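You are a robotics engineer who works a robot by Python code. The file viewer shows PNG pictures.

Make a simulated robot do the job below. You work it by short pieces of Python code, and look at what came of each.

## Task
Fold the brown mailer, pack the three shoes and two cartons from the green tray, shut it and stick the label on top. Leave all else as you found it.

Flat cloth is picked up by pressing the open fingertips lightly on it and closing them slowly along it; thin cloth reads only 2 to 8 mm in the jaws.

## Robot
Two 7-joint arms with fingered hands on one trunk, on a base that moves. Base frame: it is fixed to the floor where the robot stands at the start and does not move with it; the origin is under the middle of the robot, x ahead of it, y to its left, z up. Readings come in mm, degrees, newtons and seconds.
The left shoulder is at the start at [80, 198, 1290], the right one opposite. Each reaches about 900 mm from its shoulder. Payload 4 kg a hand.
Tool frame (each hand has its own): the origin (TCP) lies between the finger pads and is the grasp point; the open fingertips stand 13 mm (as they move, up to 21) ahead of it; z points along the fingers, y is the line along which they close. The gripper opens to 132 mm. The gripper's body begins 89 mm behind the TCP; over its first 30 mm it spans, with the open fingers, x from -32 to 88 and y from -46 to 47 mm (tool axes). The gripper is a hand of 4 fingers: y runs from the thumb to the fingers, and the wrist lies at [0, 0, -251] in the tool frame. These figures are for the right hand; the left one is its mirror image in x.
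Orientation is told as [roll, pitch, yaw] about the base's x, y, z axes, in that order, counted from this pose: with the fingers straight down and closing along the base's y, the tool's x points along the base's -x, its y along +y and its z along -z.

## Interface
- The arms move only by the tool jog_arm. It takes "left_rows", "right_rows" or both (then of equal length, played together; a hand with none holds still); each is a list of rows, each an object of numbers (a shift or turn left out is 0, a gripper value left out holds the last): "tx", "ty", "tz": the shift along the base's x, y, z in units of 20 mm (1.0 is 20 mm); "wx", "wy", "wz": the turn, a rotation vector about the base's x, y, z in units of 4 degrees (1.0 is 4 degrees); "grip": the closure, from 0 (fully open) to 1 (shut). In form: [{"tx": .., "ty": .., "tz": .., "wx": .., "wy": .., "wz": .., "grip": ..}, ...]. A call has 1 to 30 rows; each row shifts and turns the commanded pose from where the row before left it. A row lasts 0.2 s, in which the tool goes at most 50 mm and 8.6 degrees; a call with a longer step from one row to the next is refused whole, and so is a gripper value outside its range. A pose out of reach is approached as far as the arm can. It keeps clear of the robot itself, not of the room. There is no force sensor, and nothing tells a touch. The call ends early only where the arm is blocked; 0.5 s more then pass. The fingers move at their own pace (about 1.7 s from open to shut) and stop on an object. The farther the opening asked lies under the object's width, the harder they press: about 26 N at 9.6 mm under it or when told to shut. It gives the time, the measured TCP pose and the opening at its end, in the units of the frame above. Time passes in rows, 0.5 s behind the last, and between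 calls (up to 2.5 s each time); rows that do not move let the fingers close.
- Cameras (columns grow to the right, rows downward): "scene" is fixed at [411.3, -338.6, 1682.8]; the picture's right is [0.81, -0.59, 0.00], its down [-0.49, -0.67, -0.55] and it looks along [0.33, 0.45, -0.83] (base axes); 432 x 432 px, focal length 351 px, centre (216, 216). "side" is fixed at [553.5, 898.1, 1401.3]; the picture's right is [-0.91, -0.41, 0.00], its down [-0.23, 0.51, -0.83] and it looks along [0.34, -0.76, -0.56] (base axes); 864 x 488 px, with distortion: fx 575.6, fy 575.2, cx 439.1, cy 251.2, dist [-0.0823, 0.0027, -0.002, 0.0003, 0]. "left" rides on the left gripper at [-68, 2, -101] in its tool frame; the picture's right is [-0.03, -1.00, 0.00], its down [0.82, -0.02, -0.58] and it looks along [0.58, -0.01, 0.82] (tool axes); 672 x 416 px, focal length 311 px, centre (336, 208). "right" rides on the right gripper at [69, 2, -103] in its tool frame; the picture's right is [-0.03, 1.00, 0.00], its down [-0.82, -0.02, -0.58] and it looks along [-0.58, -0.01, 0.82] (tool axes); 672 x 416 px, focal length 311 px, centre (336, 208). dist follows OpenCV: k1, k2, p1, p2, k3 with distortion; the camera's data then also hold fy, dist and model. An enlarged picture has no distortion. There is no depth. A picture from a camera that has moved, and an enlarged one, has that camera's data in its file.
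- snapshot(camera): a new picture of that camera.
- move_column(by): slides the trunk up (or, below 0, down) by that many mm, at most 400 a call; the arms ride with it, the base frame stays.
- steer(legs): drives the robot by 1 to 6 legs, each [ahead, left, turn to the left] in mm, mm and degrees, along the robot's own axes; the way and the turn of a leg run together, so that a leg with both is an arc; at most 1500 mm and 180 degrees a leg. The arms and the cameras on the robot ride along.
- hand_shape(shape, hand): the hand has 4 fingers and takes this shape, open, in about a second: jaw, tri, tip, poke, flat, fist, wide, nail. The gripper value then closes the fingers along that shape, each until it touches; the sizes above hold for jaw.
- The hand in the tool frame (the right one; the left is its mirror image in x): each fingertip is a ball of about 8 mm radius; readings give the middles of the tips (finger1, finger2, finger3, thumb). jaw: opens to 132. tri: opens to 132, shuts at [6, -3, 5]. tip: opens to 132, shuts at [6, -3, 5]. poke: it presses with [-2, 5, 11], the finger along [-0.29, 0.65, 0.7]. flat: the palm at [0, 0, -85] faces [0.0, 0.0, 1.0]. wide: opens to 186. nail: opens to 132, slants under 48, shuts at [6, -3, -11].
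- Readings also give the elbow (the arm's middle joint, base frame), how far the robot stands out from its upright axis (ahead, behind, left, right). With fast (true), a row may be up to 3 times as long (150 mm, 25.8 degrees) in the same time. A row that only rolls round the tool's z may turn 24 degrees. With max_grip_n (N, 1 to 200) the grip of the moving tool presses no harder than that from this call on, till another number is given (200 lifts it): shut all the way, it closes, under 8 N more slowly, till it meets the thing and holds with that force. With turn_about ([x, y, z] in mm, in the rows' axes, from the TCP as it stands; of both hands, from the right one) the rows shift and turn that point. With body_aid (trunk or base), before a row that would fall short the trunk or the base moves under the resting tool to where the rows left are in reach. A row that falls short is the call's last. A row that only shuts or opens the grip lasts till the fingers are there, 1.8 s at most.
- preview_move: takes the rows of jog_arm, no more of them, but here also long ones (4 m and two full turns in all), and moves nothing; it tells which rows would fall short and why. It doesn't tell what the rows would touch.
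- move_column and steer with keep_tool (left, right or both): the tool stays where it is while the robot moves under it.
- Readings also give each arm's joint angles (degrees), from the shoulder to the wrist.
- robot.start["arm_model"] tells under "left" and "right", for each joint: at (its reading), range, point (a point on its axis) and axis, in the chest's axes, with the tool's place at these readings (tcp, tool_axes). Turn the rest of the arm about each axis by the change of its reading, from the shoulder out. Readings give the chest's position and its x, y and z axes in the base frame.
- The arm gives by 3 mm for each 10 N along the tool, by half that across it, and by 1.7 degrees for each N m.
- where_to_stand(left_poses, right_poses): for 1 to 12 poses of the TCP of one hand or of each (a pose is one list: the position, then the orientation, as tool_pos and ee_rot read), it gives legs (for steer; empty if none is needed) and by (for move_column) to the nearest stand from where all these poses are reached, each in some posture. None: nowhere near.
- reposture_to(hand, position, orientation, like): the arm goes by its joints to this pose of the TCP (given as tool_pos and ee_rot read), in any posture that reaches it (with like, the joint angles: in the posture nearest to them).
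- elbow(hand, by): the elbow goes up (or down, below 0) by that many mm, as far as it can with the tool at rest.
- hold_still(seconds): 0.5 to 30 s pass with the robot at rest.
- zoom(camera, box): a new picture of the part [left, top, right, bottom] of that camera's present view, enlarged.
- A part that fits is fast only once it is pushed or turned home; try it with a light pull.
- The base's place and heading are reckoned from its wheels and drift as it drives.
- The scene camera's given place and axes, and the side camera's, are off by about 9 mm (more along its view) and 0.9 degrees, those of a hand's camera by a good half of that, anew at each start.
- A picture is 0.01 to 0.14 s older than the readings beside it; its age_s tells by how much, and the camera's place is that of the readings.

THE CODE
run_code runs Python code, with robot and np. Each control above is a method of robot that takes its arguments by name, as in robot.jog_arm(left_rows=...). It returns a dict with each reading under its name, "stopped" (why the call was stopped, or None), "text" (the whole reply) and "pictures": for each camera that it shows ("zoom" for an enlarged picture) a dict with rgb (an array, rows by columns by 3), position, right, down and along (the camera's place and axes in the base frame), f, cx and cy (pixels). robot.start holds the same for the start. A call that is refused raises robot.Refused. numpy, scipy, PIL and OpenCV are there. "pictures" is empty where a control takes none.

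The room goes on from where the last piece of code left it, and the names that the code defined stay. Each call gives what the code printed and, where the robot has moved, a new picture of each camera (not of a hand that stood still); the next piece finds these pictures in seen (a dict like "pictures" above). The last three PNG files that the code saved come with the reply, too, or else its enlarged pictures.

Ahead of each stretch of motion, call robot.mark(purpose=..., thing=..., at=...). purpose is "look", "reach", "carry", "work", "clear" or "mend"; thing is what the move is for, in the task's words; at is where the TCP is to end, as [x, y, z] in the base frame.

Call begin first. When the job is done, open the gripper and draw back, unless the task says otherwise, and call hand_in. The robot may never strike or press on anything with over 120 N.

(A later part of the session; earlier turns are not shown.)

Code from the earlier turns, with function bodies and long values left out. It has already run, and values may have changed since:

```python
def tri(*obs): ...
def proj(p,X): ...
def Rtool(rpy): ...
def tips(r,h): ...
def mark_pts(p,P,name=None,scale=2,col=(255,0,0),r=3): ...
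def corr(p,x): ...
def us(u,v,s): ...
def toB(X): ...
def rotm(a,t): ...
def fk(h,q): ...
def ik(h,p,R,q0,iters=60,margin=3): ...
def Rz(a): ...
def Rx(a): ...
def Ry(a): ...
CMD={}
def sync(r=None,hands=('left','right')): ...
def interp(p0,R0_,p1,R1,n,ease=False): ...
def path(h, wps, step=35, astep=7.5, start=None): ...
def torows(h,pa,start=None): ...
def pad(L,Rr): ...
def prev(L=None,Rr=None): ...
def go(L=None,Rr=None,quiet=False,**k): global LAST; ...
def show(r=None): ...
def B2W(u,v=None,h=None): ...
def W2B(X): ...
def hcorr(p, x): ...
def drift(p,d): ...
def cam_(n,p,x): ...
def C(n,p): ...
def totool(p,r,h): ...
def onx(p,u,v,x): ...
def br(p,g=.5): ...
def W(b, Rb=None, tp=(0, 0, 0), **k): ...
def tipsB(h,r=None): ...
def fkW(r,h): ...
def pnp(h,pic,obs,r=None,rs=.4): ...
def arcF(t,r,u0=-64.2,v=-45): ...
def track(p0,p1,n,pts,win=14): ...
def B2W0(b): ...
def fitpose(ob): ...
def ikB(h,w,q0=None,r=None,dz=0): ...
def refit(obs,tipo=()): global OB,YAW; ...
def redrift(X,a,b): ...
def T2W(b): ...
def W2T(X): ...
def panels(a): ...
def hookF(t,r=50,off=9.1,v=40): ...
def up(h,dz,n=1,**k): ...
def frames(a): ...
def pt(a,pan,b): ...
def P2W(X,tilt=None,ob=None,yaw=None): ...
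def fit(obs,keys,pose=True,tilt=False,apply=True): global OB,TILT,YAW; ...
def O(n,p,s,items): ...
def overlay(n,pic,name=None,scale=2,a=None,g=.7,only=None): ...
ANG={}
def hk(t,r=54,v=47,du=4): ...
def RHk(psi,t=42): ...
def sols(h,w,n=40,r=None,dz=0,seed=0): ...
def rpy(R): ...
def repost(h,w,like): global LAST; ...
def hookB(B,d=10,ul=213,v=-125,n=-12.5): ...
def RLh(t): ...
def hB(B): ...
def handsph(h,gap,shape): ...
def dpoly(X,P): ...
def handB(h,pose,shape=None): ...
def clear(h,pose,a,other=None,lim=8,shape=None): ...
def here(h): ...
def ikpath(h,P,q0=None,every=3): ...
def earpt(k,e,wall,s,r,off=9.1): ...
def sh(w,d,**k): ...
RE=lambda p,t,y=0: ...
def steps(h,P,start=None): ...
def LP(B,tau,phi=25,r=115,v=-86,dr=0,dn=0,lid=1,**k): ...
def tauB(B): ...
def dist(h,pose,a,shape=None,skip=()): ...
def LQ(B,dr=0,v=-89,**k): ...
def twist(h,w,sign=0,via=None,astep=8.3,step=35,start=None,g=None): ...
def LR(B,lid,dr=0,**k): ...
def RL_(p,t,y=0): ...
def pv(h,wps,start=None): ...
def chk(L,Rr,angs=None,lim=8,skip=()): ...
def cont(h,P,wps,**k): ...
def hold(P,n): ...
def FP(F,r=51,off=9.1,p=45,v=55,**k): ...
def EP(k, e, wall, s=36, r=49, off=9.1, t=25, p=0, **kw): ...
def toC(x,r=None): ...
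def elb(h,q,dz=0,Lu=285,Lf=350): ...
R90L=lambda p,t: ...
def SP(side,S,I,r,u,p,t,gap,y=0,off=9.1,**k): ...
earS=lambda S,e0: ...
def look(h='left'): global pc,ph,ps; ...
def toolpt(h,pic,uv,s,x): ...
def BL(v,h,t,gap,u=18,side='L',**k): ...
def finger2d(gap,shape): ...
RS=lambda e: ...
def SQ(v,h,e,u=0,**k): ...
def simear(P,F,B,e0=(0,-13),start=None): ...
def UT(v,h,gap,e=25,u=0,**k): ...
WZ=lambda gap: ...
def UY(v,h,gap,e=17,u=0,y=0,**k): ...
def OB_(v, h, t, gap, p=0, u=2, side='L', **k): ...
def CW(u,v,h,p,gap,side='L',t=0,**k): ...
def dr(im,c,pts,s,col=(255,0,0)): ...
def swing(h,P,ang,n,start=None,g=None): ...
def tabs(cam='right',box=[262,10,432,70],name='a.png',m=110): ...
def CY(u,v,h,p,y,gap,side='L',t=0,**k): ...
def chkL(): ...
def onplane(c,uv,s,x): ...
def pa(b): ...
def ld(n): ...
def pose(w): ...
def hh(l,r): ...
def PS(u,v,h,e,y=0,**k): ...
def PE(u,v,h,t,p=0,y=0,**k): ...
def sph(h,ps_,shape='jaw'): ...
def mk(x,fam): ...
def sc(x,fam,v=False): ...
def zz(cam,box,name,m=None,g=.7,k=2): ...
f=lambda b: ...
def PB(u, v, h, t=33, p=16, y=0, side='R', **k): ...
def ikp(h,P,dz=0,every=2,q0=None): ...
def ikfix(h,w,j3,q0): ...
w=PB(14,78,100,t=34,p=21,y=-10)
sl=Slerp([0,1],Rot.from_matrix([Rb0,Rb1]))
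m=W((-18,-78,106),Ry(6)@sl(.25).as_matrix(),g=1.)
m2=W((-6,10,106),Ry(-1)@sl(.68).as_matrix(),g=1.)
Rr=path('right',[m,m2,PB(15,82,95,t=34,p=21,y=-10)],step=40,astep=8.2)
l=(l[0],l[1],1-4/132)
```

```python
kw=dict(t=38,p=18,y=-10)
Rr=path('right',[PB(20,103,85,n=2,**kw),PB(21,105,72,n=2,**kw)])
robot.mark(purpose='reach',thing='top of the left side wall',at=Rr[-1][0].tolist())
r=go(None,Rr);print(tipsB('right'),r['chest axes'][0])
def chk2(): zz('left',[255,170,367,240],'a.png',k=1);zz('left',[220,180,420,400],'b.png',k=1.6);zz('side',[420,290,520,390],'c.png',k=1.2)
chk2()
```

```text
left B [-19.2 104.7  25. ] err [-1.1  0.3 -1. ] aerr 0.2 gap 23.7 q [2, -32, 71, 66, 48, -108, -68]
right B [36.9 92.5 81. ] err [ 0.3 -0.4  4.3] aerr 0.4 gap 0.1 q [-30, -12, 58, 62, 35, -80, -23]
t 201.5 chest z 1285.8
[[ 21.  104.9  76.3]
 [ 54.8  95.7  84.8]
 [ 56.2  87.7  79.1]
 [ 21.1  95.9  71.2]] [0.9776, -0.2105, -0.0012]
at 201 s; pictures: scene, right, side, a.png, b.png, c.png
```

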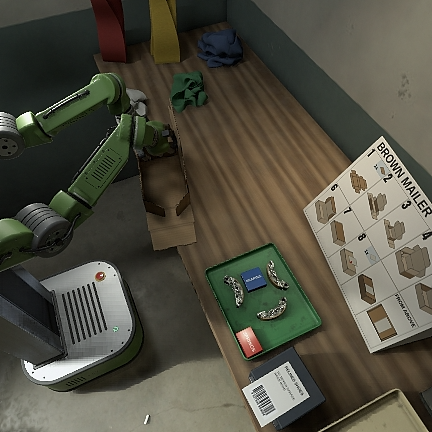

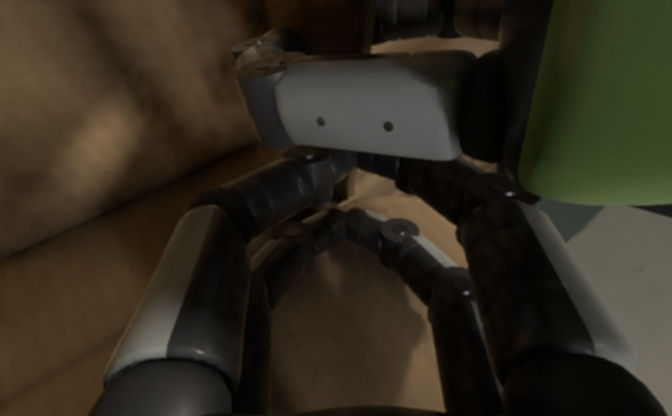

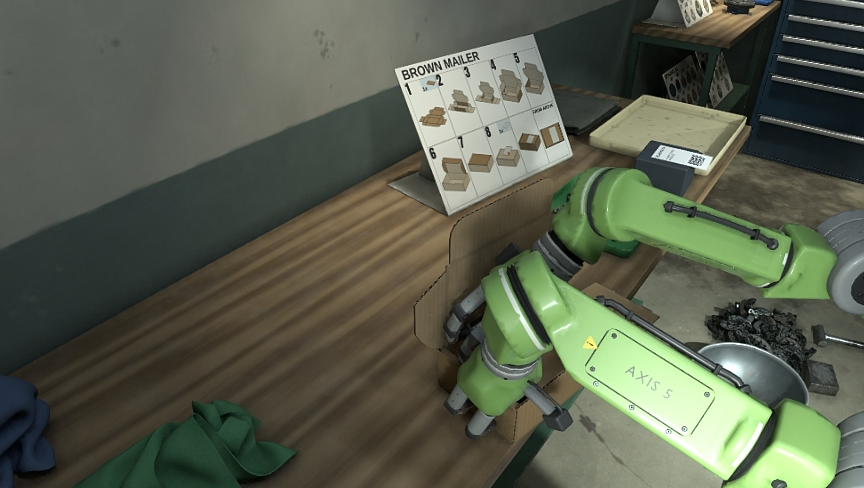

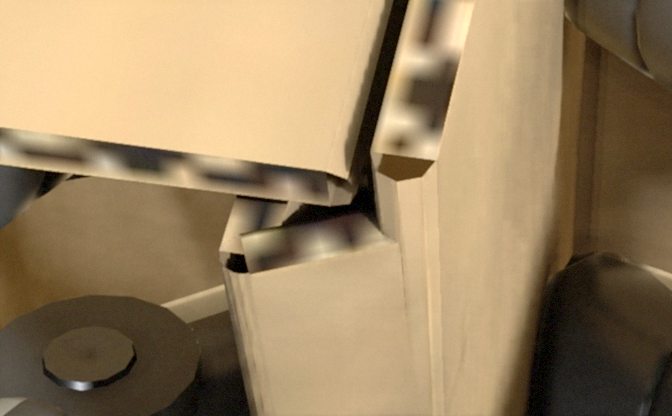

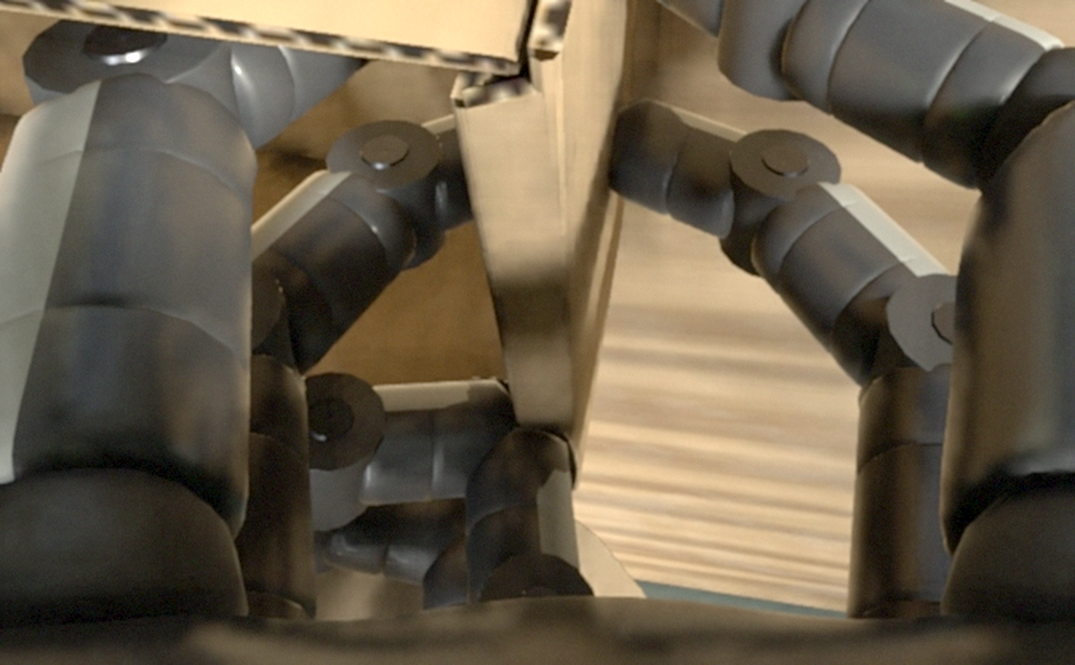

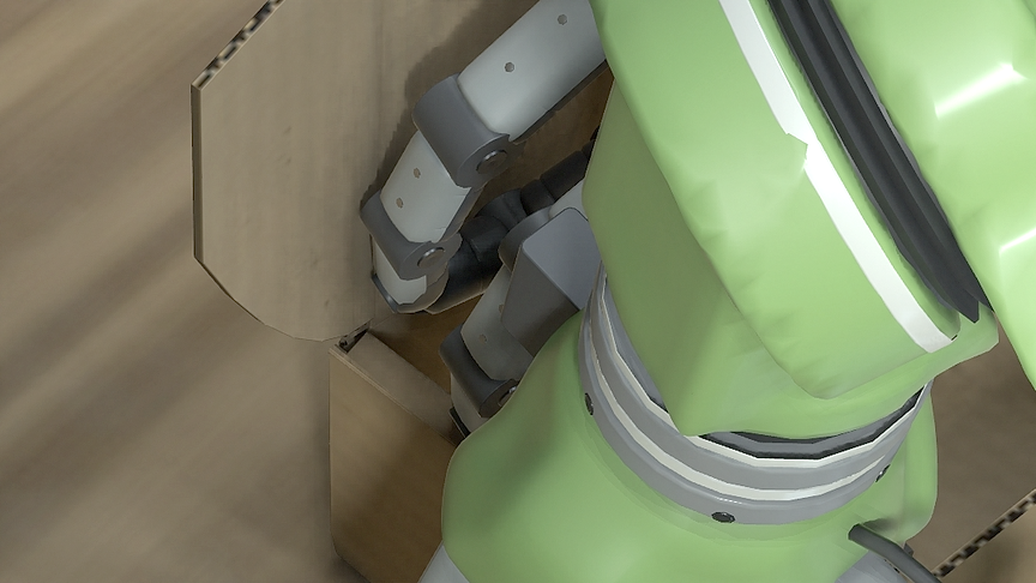

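```python
Rr=path('right',[PB(20,103,58,n=4,**kw)]);Rr=hold(Rr,1)
robot.mark(purpose='work',thing='top of the left side wall',at=Rr[-1][0].tolist())
r=go(None,Rr);print(tipsB('right'),r['chest axes'][0],r['right_fingertips']);chk2()
```

```text
left B [-19.3 105.   25.2] err [-1.   0.6 -0.8] aerr 0.2 gap 23.3 q [2, -32, 71, 65, 48, -108, -68]
right B [37.5 91.  77.7] err [ 1.9 -0.5 15. ] aerr 1.1 gap 0.1 q [-29, -12, 57, 62, 35, -78, -24]
t 202.6 chest z 1284.3
[[ 22.2 106.8  74.5]
 [ 56.   94.6  81.7]
 [ 56.6  85.9  75.3]
 [ 21.7  97.8  71.5]] [0.9776, -0.2105, 0.0] [[17.9, 11.6, 6.2], [-18.0, 4.2, 5.5], [-18.0, -6.7, 5.4], [17.8, 2.6, 3.0]]
at 203 s; pictures: scene, right, side, a.png, b.png, c.png
```

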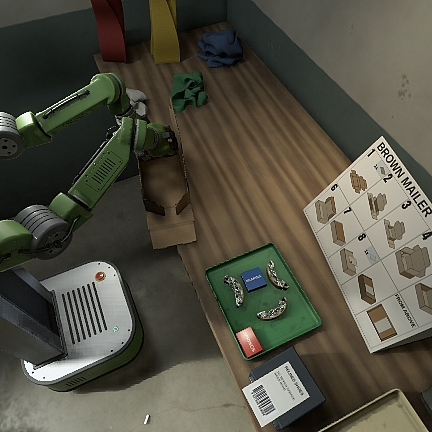

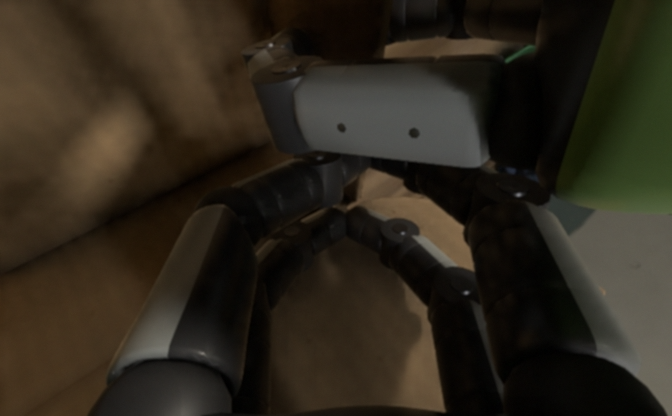

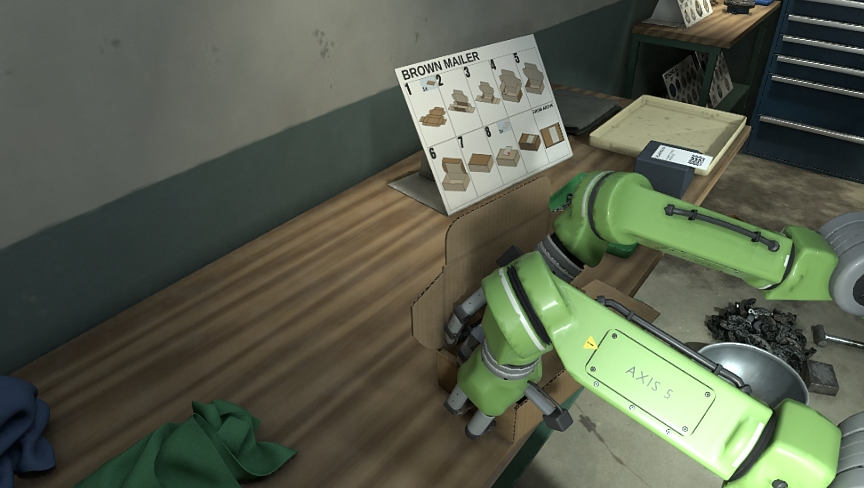

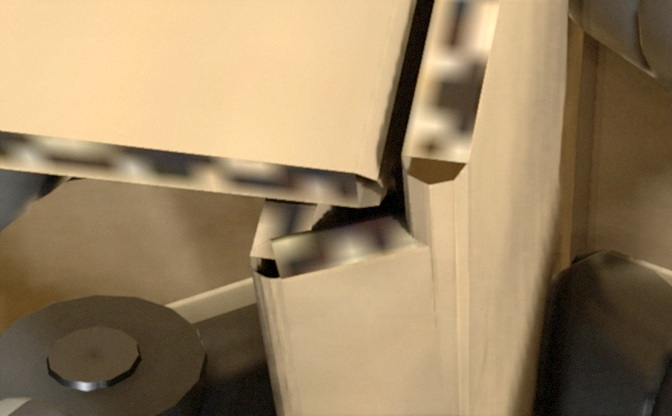

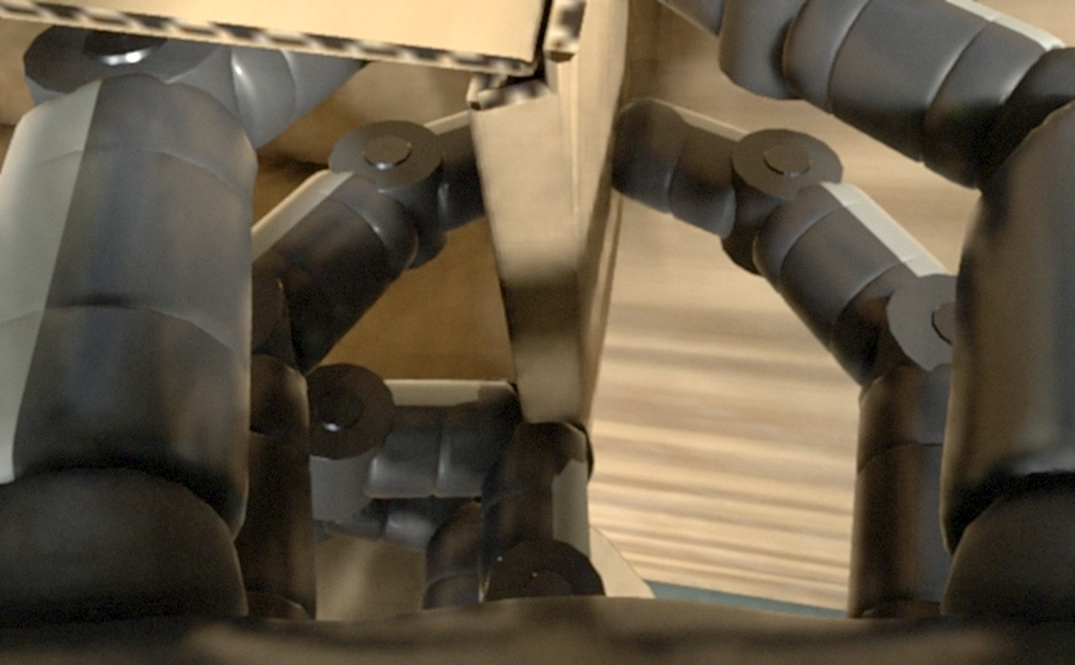

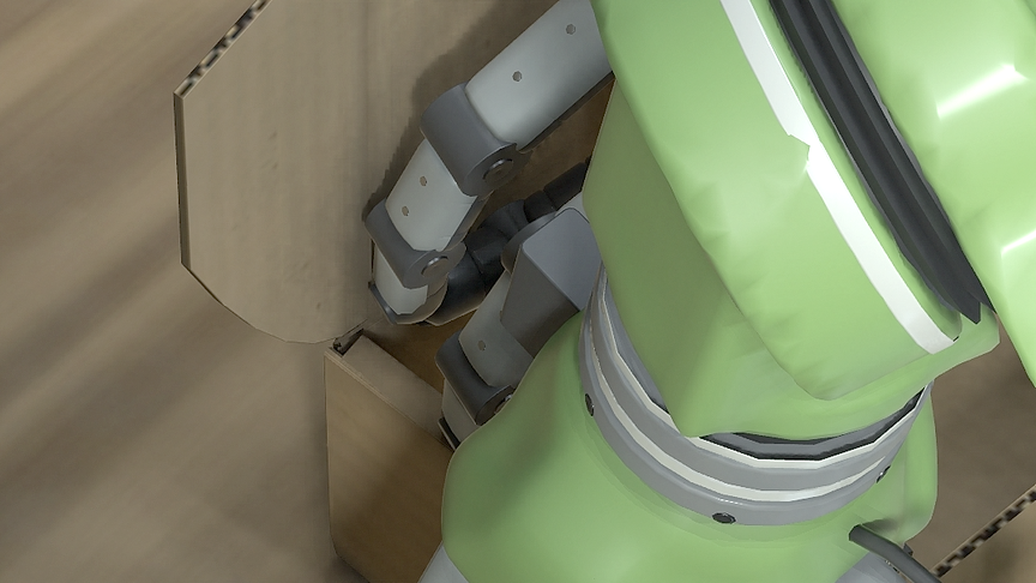

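```python
robot.mark(purpose='work',thing='top of the left side wall',at=CMD['left'][0].tolist())
r=go([here('left')]*2,None,max_grip_n=12)
Rr=path('right',[PB(19,98,47,n=3,**kw)]);Rr=hold(Rr,1)
robot.mark(purpose='work',thing='top of the left side wall',at=Rr[-1][0].tolist())
r=go(None,Rr);print(tipsB('right'),r['chest axes'][0],r['right_fingertips'],tipsB('left'));chk2()
```

```text
left B [-18.4 107.   26.9] err [0.6 2.1 0.9] aerr 0.1 gap 23.6 q [2, -32, 71, 66, 48, -108, -68]
right B [37.5 90.7 77.2] err [ 1.8 -0.8 14.5] aerr 1.1 gap 0.1 q [-29, -12, 57, 62, 35, -78, -24]
t 203.6 chest z 1284.2
left B [-20.8 105.3  27.7] err [-2.3  1.5  1.7] aerr 0.3 gap 18.1 q [2, -32, 71, 66, 48, -108, -68]
right B [37.9 86.8 72.5] err [ 3.5 -0.4 20.8] aerr 2.3 gap 0.1 q [-28, -14, 56, 63, 36, -77, -26]
t 205.1 chest z 1286.7
[[ 23.2 106.6  73.3]
 [ 56.4  90.3  76.6]
 [ 57.7  81.9  69.3]
 [ 22.1  93.7  66.4]] [0.9776, -0.2105, 0.001] [[16.9, 16.9, 6.0], [-18.0, 4.2, 5.5], [-18.4, -7.0, 6.3], [17.8, 2.6, 3.0]] [[-38.1  94.6  21.5]
 [ -3.1  95.9  33.4]
 [ -3.1 115.9  29. ]
 [-36.7 116.1  17.4]]
at 208 s; pictures: scene, right, left, side, a.png, b.png, c.png
```

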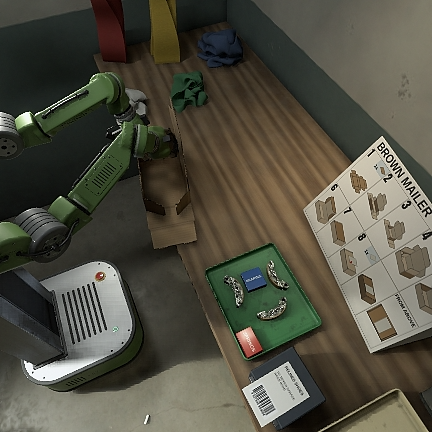

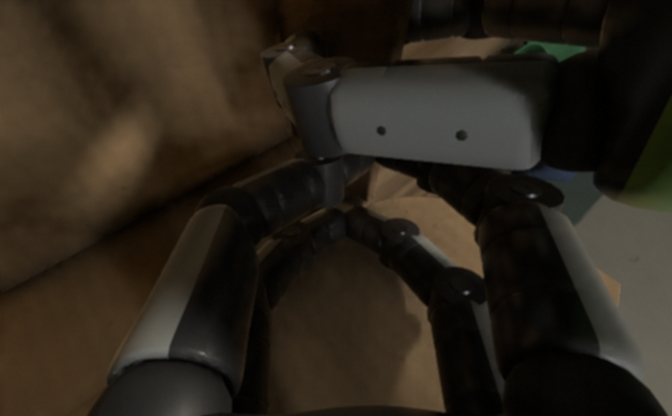

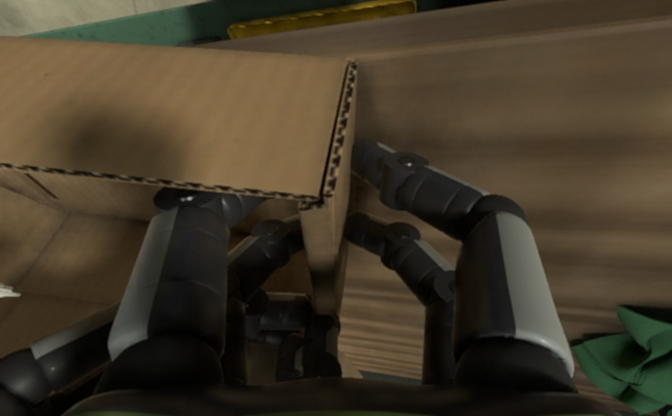

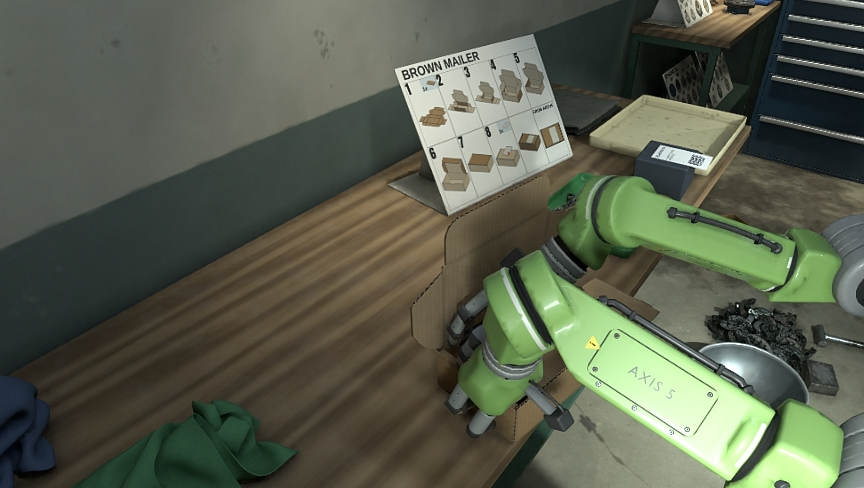

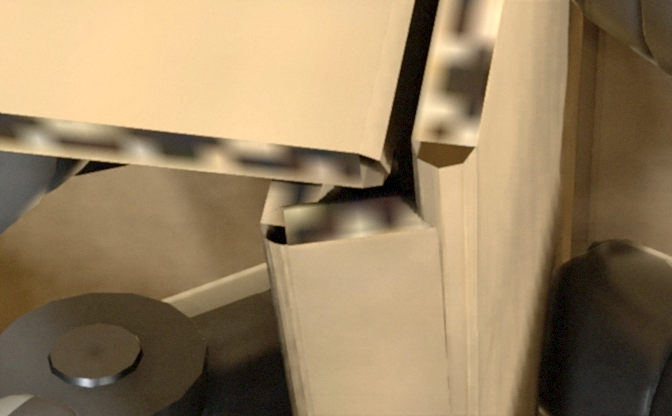

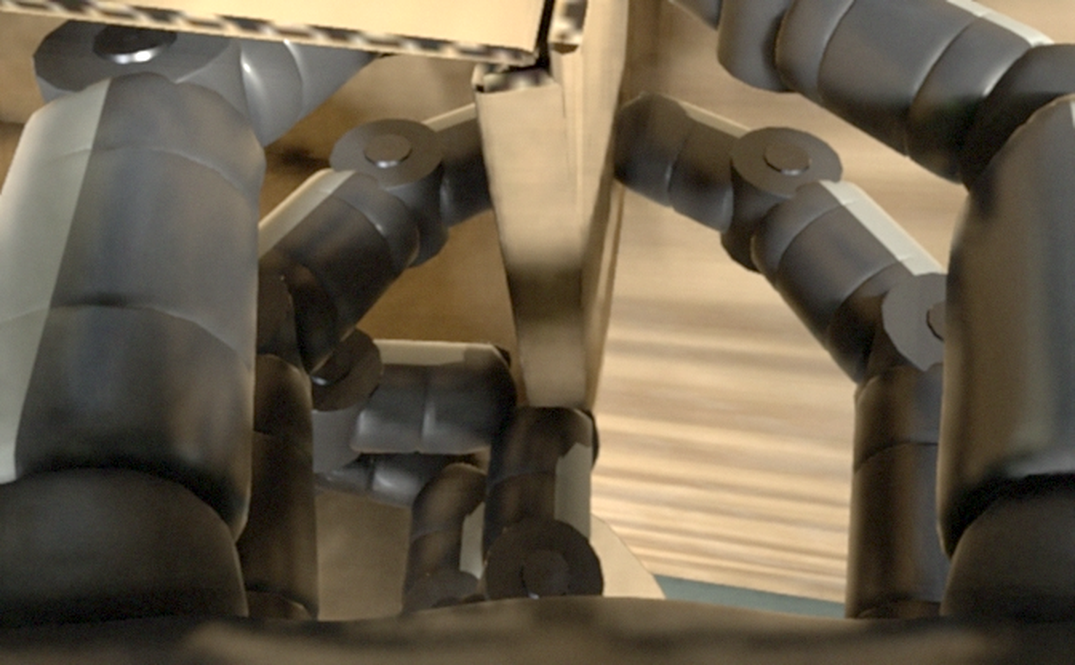

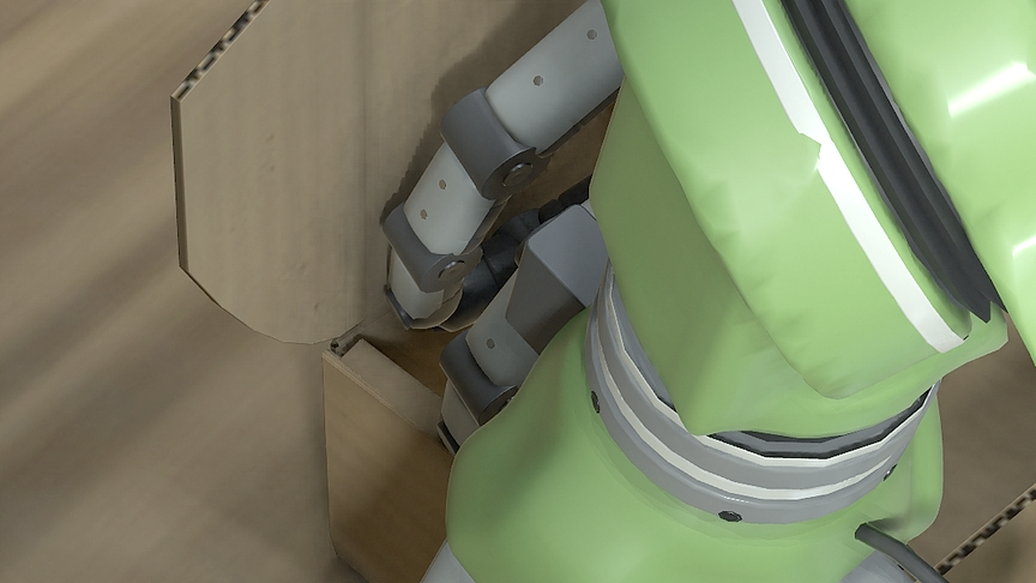

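```python
Rr=path('right',[PB(18,93,35,n=3,**kw)]);Rr=hold(Rr,1)
robot.mark(purpose='work',thing='top of the left side wall',at=Rr[-1][0].tolist())
r=go(None,Rr);print(tipsB('right'),r['chest axes'][0],r['right_fingertips'],tipsB('left'));chk2();zz('scene',[115,115,187,187],'c.png',k=2.2,m=120,g=.6);
```

```text
left B [-18.9 104.6  27. ] err [-0.8  0.1  1. ] aerr 0.3 gap 16.6 q [2, -32, 71, 66, 48, -108, -68]
right B [35.9 83.  45.8] err [3.1 1.1 6.1] aerr 1.1 gap 0.1 q [-28, -14, 54, 63, 34, -74, -27]
t 210.2 chest z 1285.1
[[ 20.9 111.3  48.6]
 [ 54.3  84.1  48.5]
 [ 55.6  75.7  41.5]
 [ 20.2  89.8  39.6]] [0.9776, -0.2107, -0.0005] [[18.1, 25.1, 9.0], [-17.9, 1.6, 5.1], [-18.4, -9.3, 5.9], [17.8, 2.6, 3.0]] [[-35.3  92.6  20.4]
 [ -1.   92.   32.1]
 [ -1.3 112.3  30.9]
 [-35.1 113.4  17.3]]
at 210 s; pictures: scene, right, side, a.png, b.png, c.png
```

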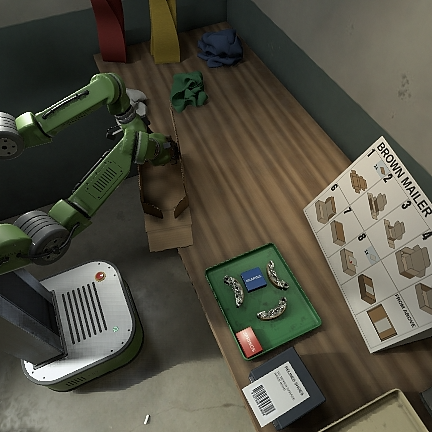

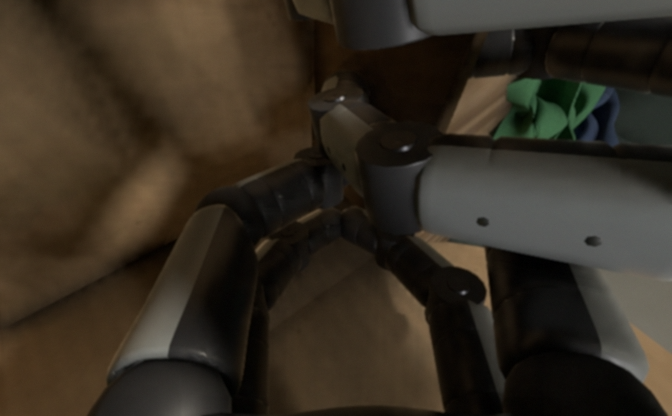

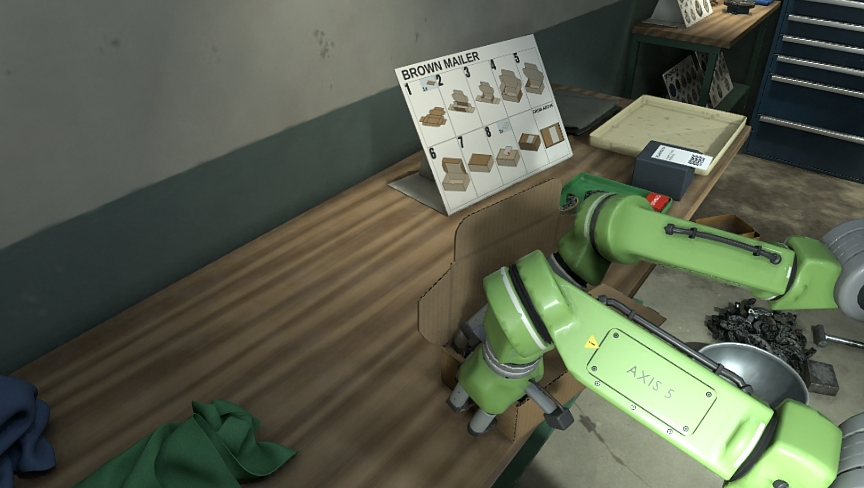

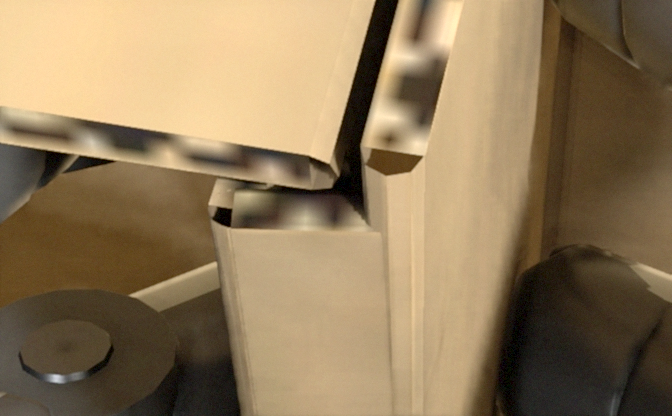

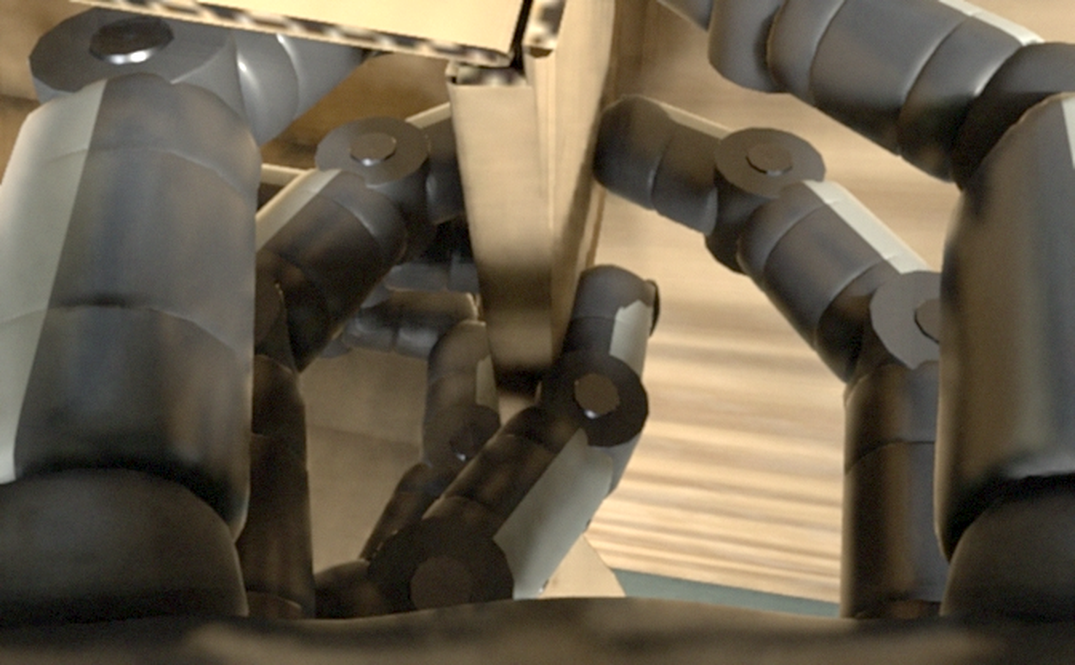

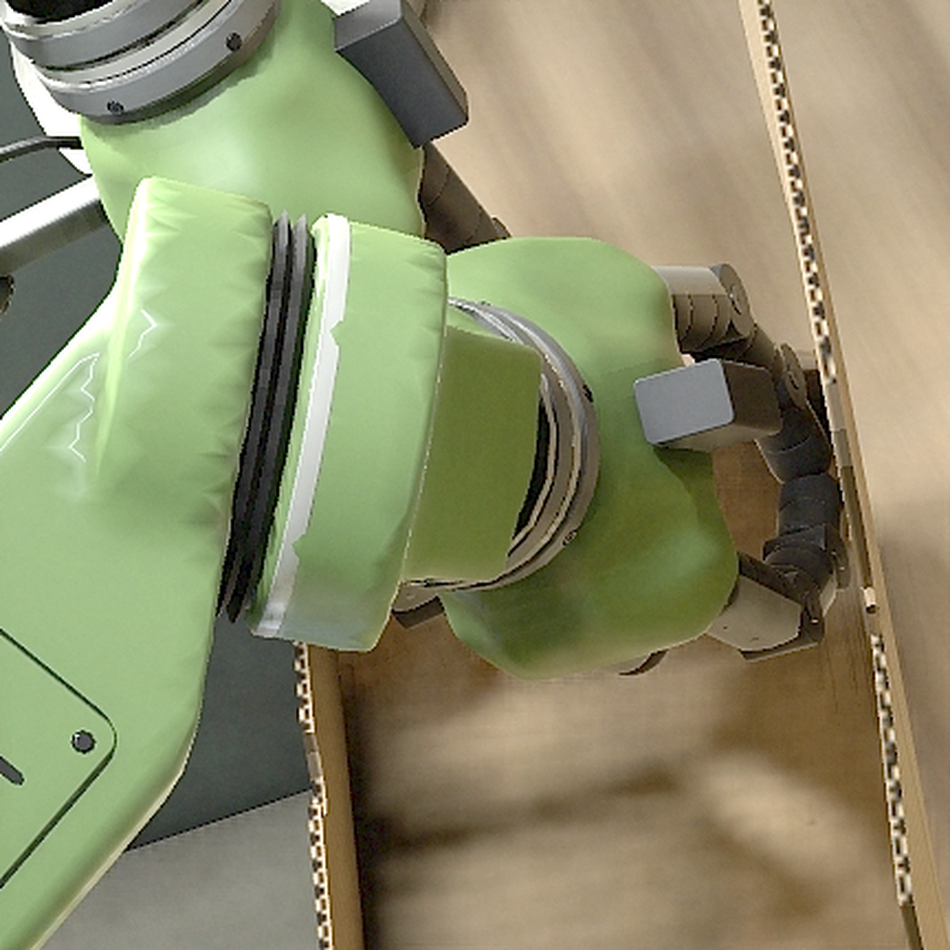

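```python
p=zz('right',[250,0,400,160],'a.png',k=2,m=45,g=.8);overlay('right',robot.snapshot(camera='right')['pictures']['right'],'b.png',2);zz('side',[420,290,520,390],'c.png',k=1.2)
l=here('left');l=(l[0],l[1],1-4/132);rr=(np.array(r['right_tool_pos']),Rtool(r['right_ee_rot']),1.);print(hh(l,rr),hh(l,(rr[0],rr[1],1-24/186)))
```

```text
(np.float64(-0.3), 'prox+o', 'prox+c') (np.float64(1.1), 'prox+o', 'prox+c')
at 210 s; pictures: a.png, b.png, c.png
```

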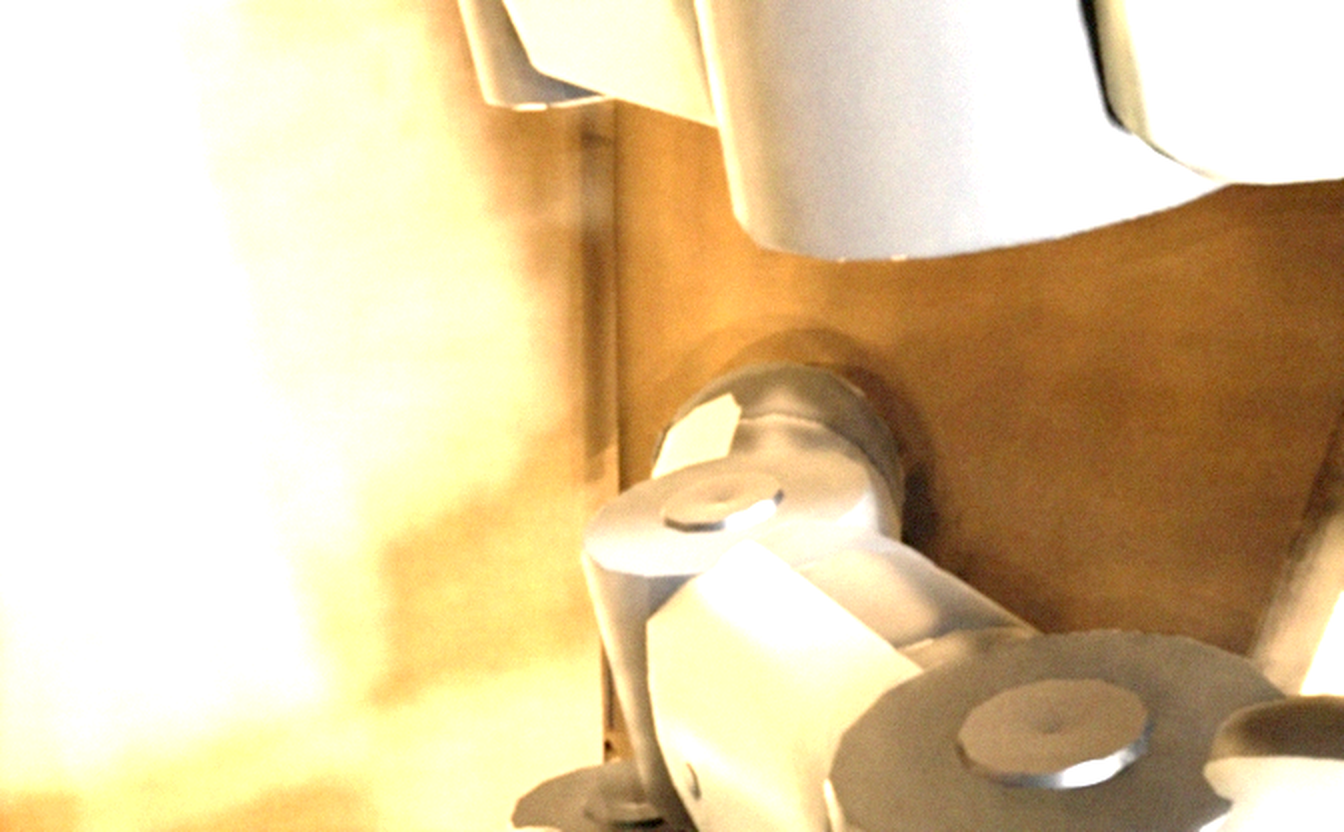

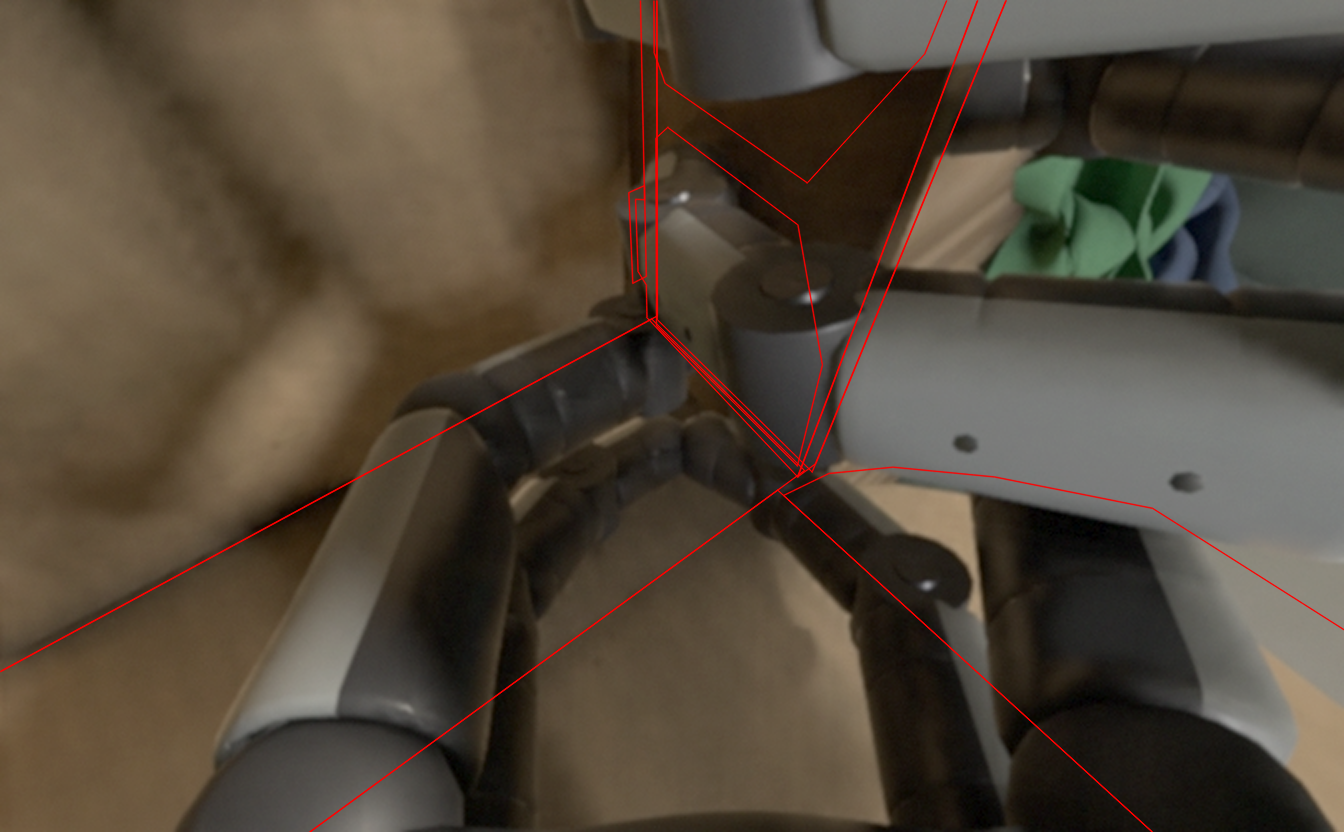

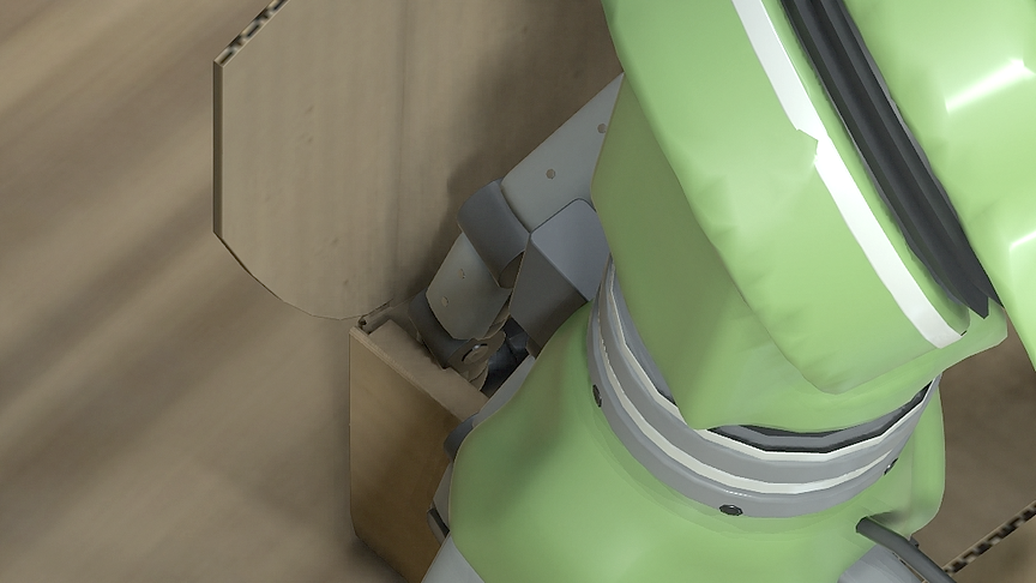

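```python
Rr=path('right',[PB(20,94,43,n=1,**kw),PB(21,96,66,n=2,**kw),PB(20,96,92,n=2,**kw),PB(8,50,100,n=2,t=36,p=19,y=-8)])
robot.mark(purpose='clear',thing='top of the left side wall',at=Rr[-1][0].tolist())
r=go(None,Rr,max_grip_n=4);print(tipsB('right'),tipsB('left'));zz('left',[255,170,367,240],'a.png',k=1);overlay('right',robot.snapshot(camera='right')['pictures']['right'],'b.png',2);zz('scene',[115,115,187,187],'c.png',k=2.2,m=120,g=.6);
```

```text
left B [-18.6 105.1  26.7] err [-0.4  0.4  0.7] aerr 0.2 gap 18.0 q [2, -32, 71, 66, 48, -108, -68]
right B [ 24.8  37.  108. ] err [ 0.4 -1.6  2.7] aerr 0.2 gap 0.1 q [-25, -23, 66, 71, 40, -90, -24]
t 212.7 chest z 1286.2
[[  9.4  51.  102.5]
 [ 42.4  40.6 111.8]
 [ 44.1  30.8 105. ]
 [  8.5  39.4  97.7]] [[-36.3  95.   20.6]
 [ -0.6  94.9  31.6]
 [ -1.1 114.4  29.7]
 [-35.9 114.8  17. ]]
at 213 s; pictures: scene, right, side, a.png, b.png, c.png
```

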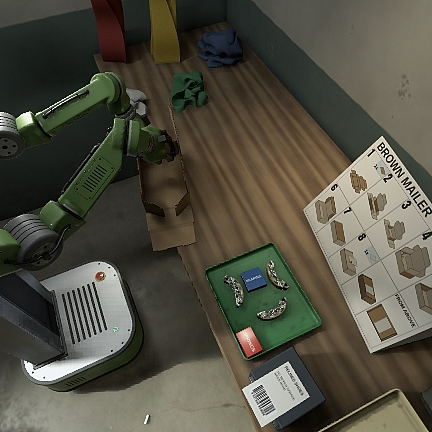

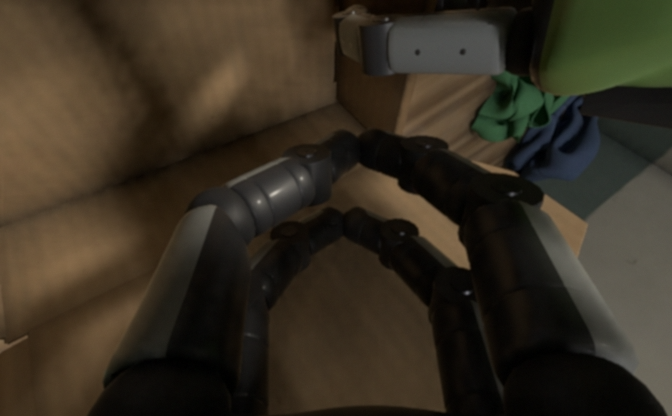

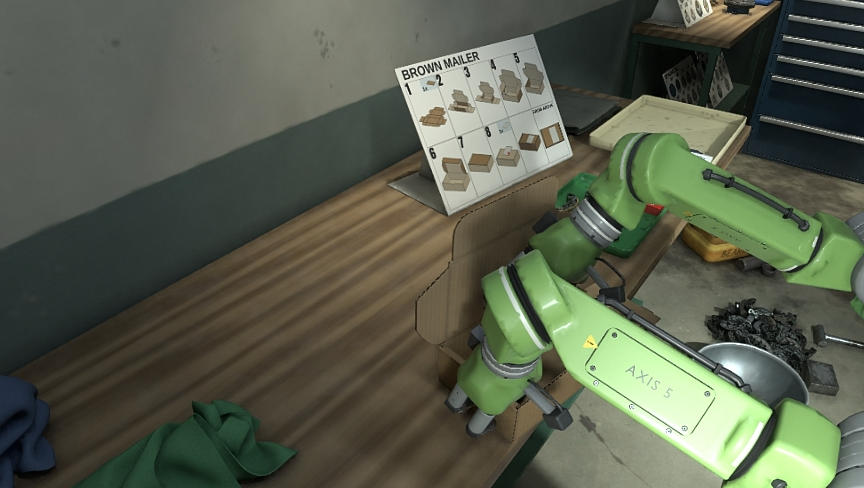

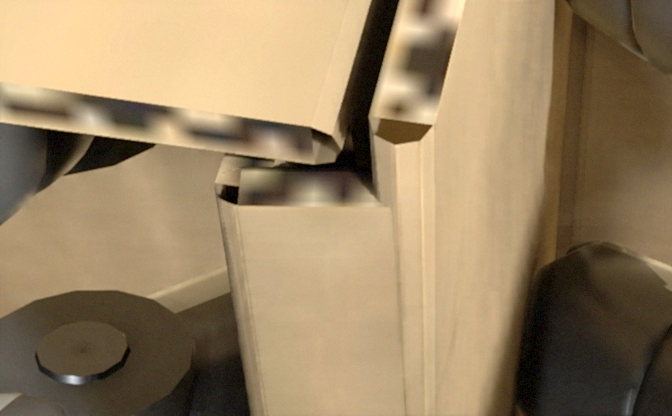

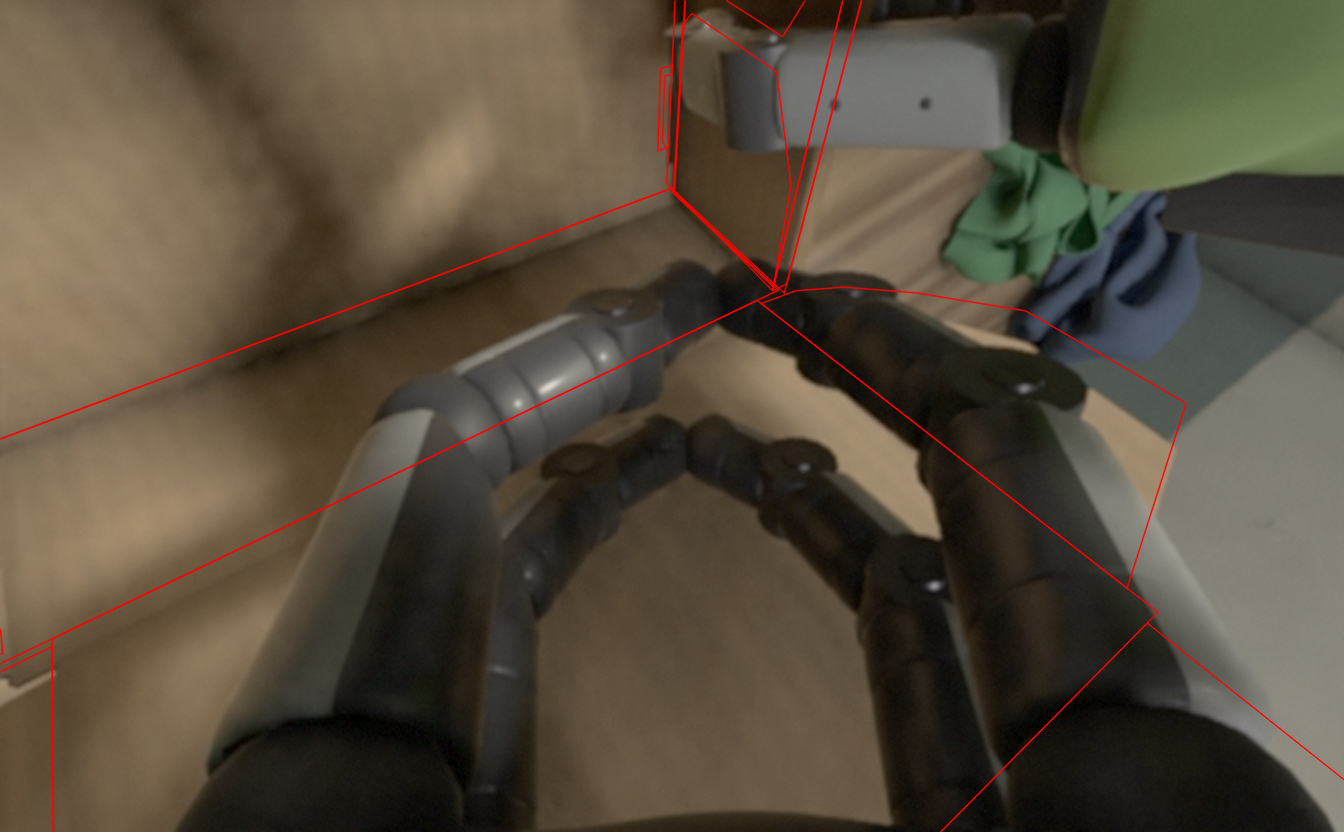

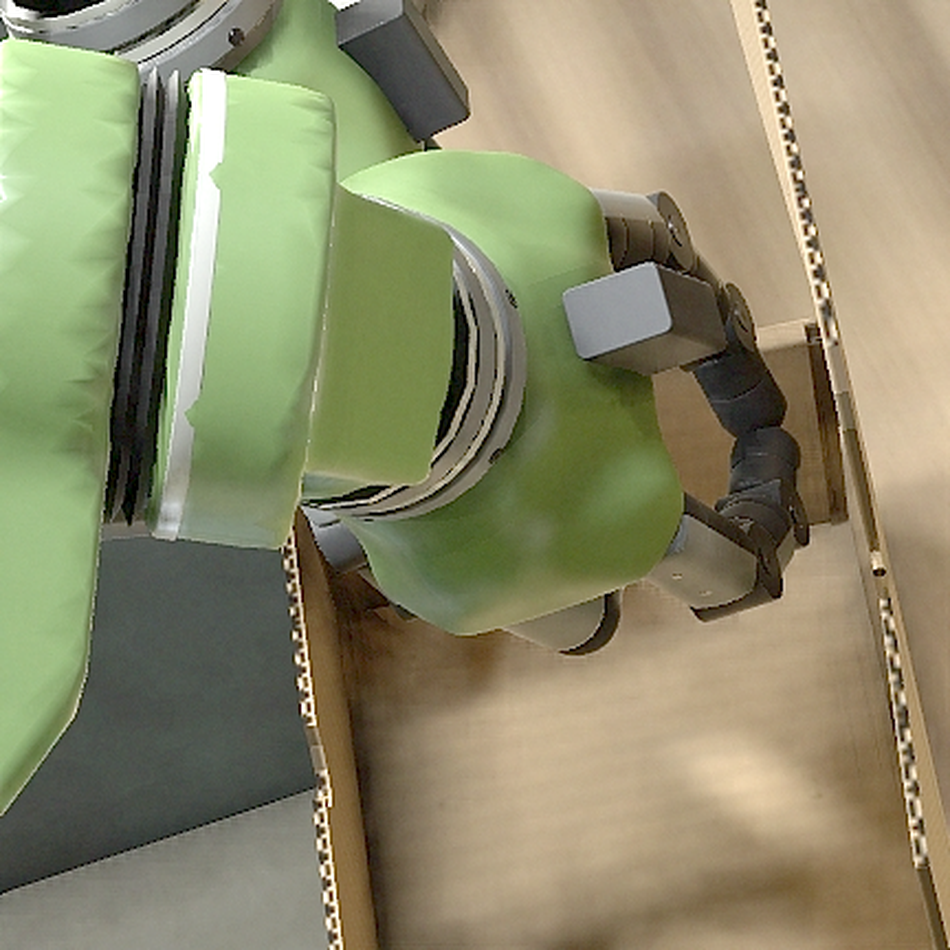

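```python
q=here('left');L=[(q[0]+[0,0,2*(i+1)],q[1],1-g/132) for i,g in enumerate((20,34,34))]
robot.mark(purpose='clear',thing='left side wall of the mailer',at=L[-1][0].tolist())
r=go(L,None,max_grip_n=200);print(tipsB('left'));zz('left',[255,170,367,240],'a.png',k=1);zz('right',[290,0,440,140],'b.png',k=2,m=80);zz('left',[150,100,500,416],'c.png',k=1.8);
```

```text
left B [-18.1 104.9  32.8] err [0.  0.  0.8] aerr 0.2 gap 30.8 q [2, -32, 72, 66, 49, -109, -67]
right B [ 22.5  36.8 107.2] err [-1.8 -0.8  1.9] aerr 0.3 gap 0.1 q [-25, -23, 66, 71, 40, -90, -24]
t 213.8 chest z 1286.2
[[-34.3  84.5  26.1]
 [  0.1  83.9  39. ]
 [  0.4 124.9  31.3]
 [-34.  124.   19.3]]
at 214 s; pictures: scene, left, side, a.png, b.png, c.png
```

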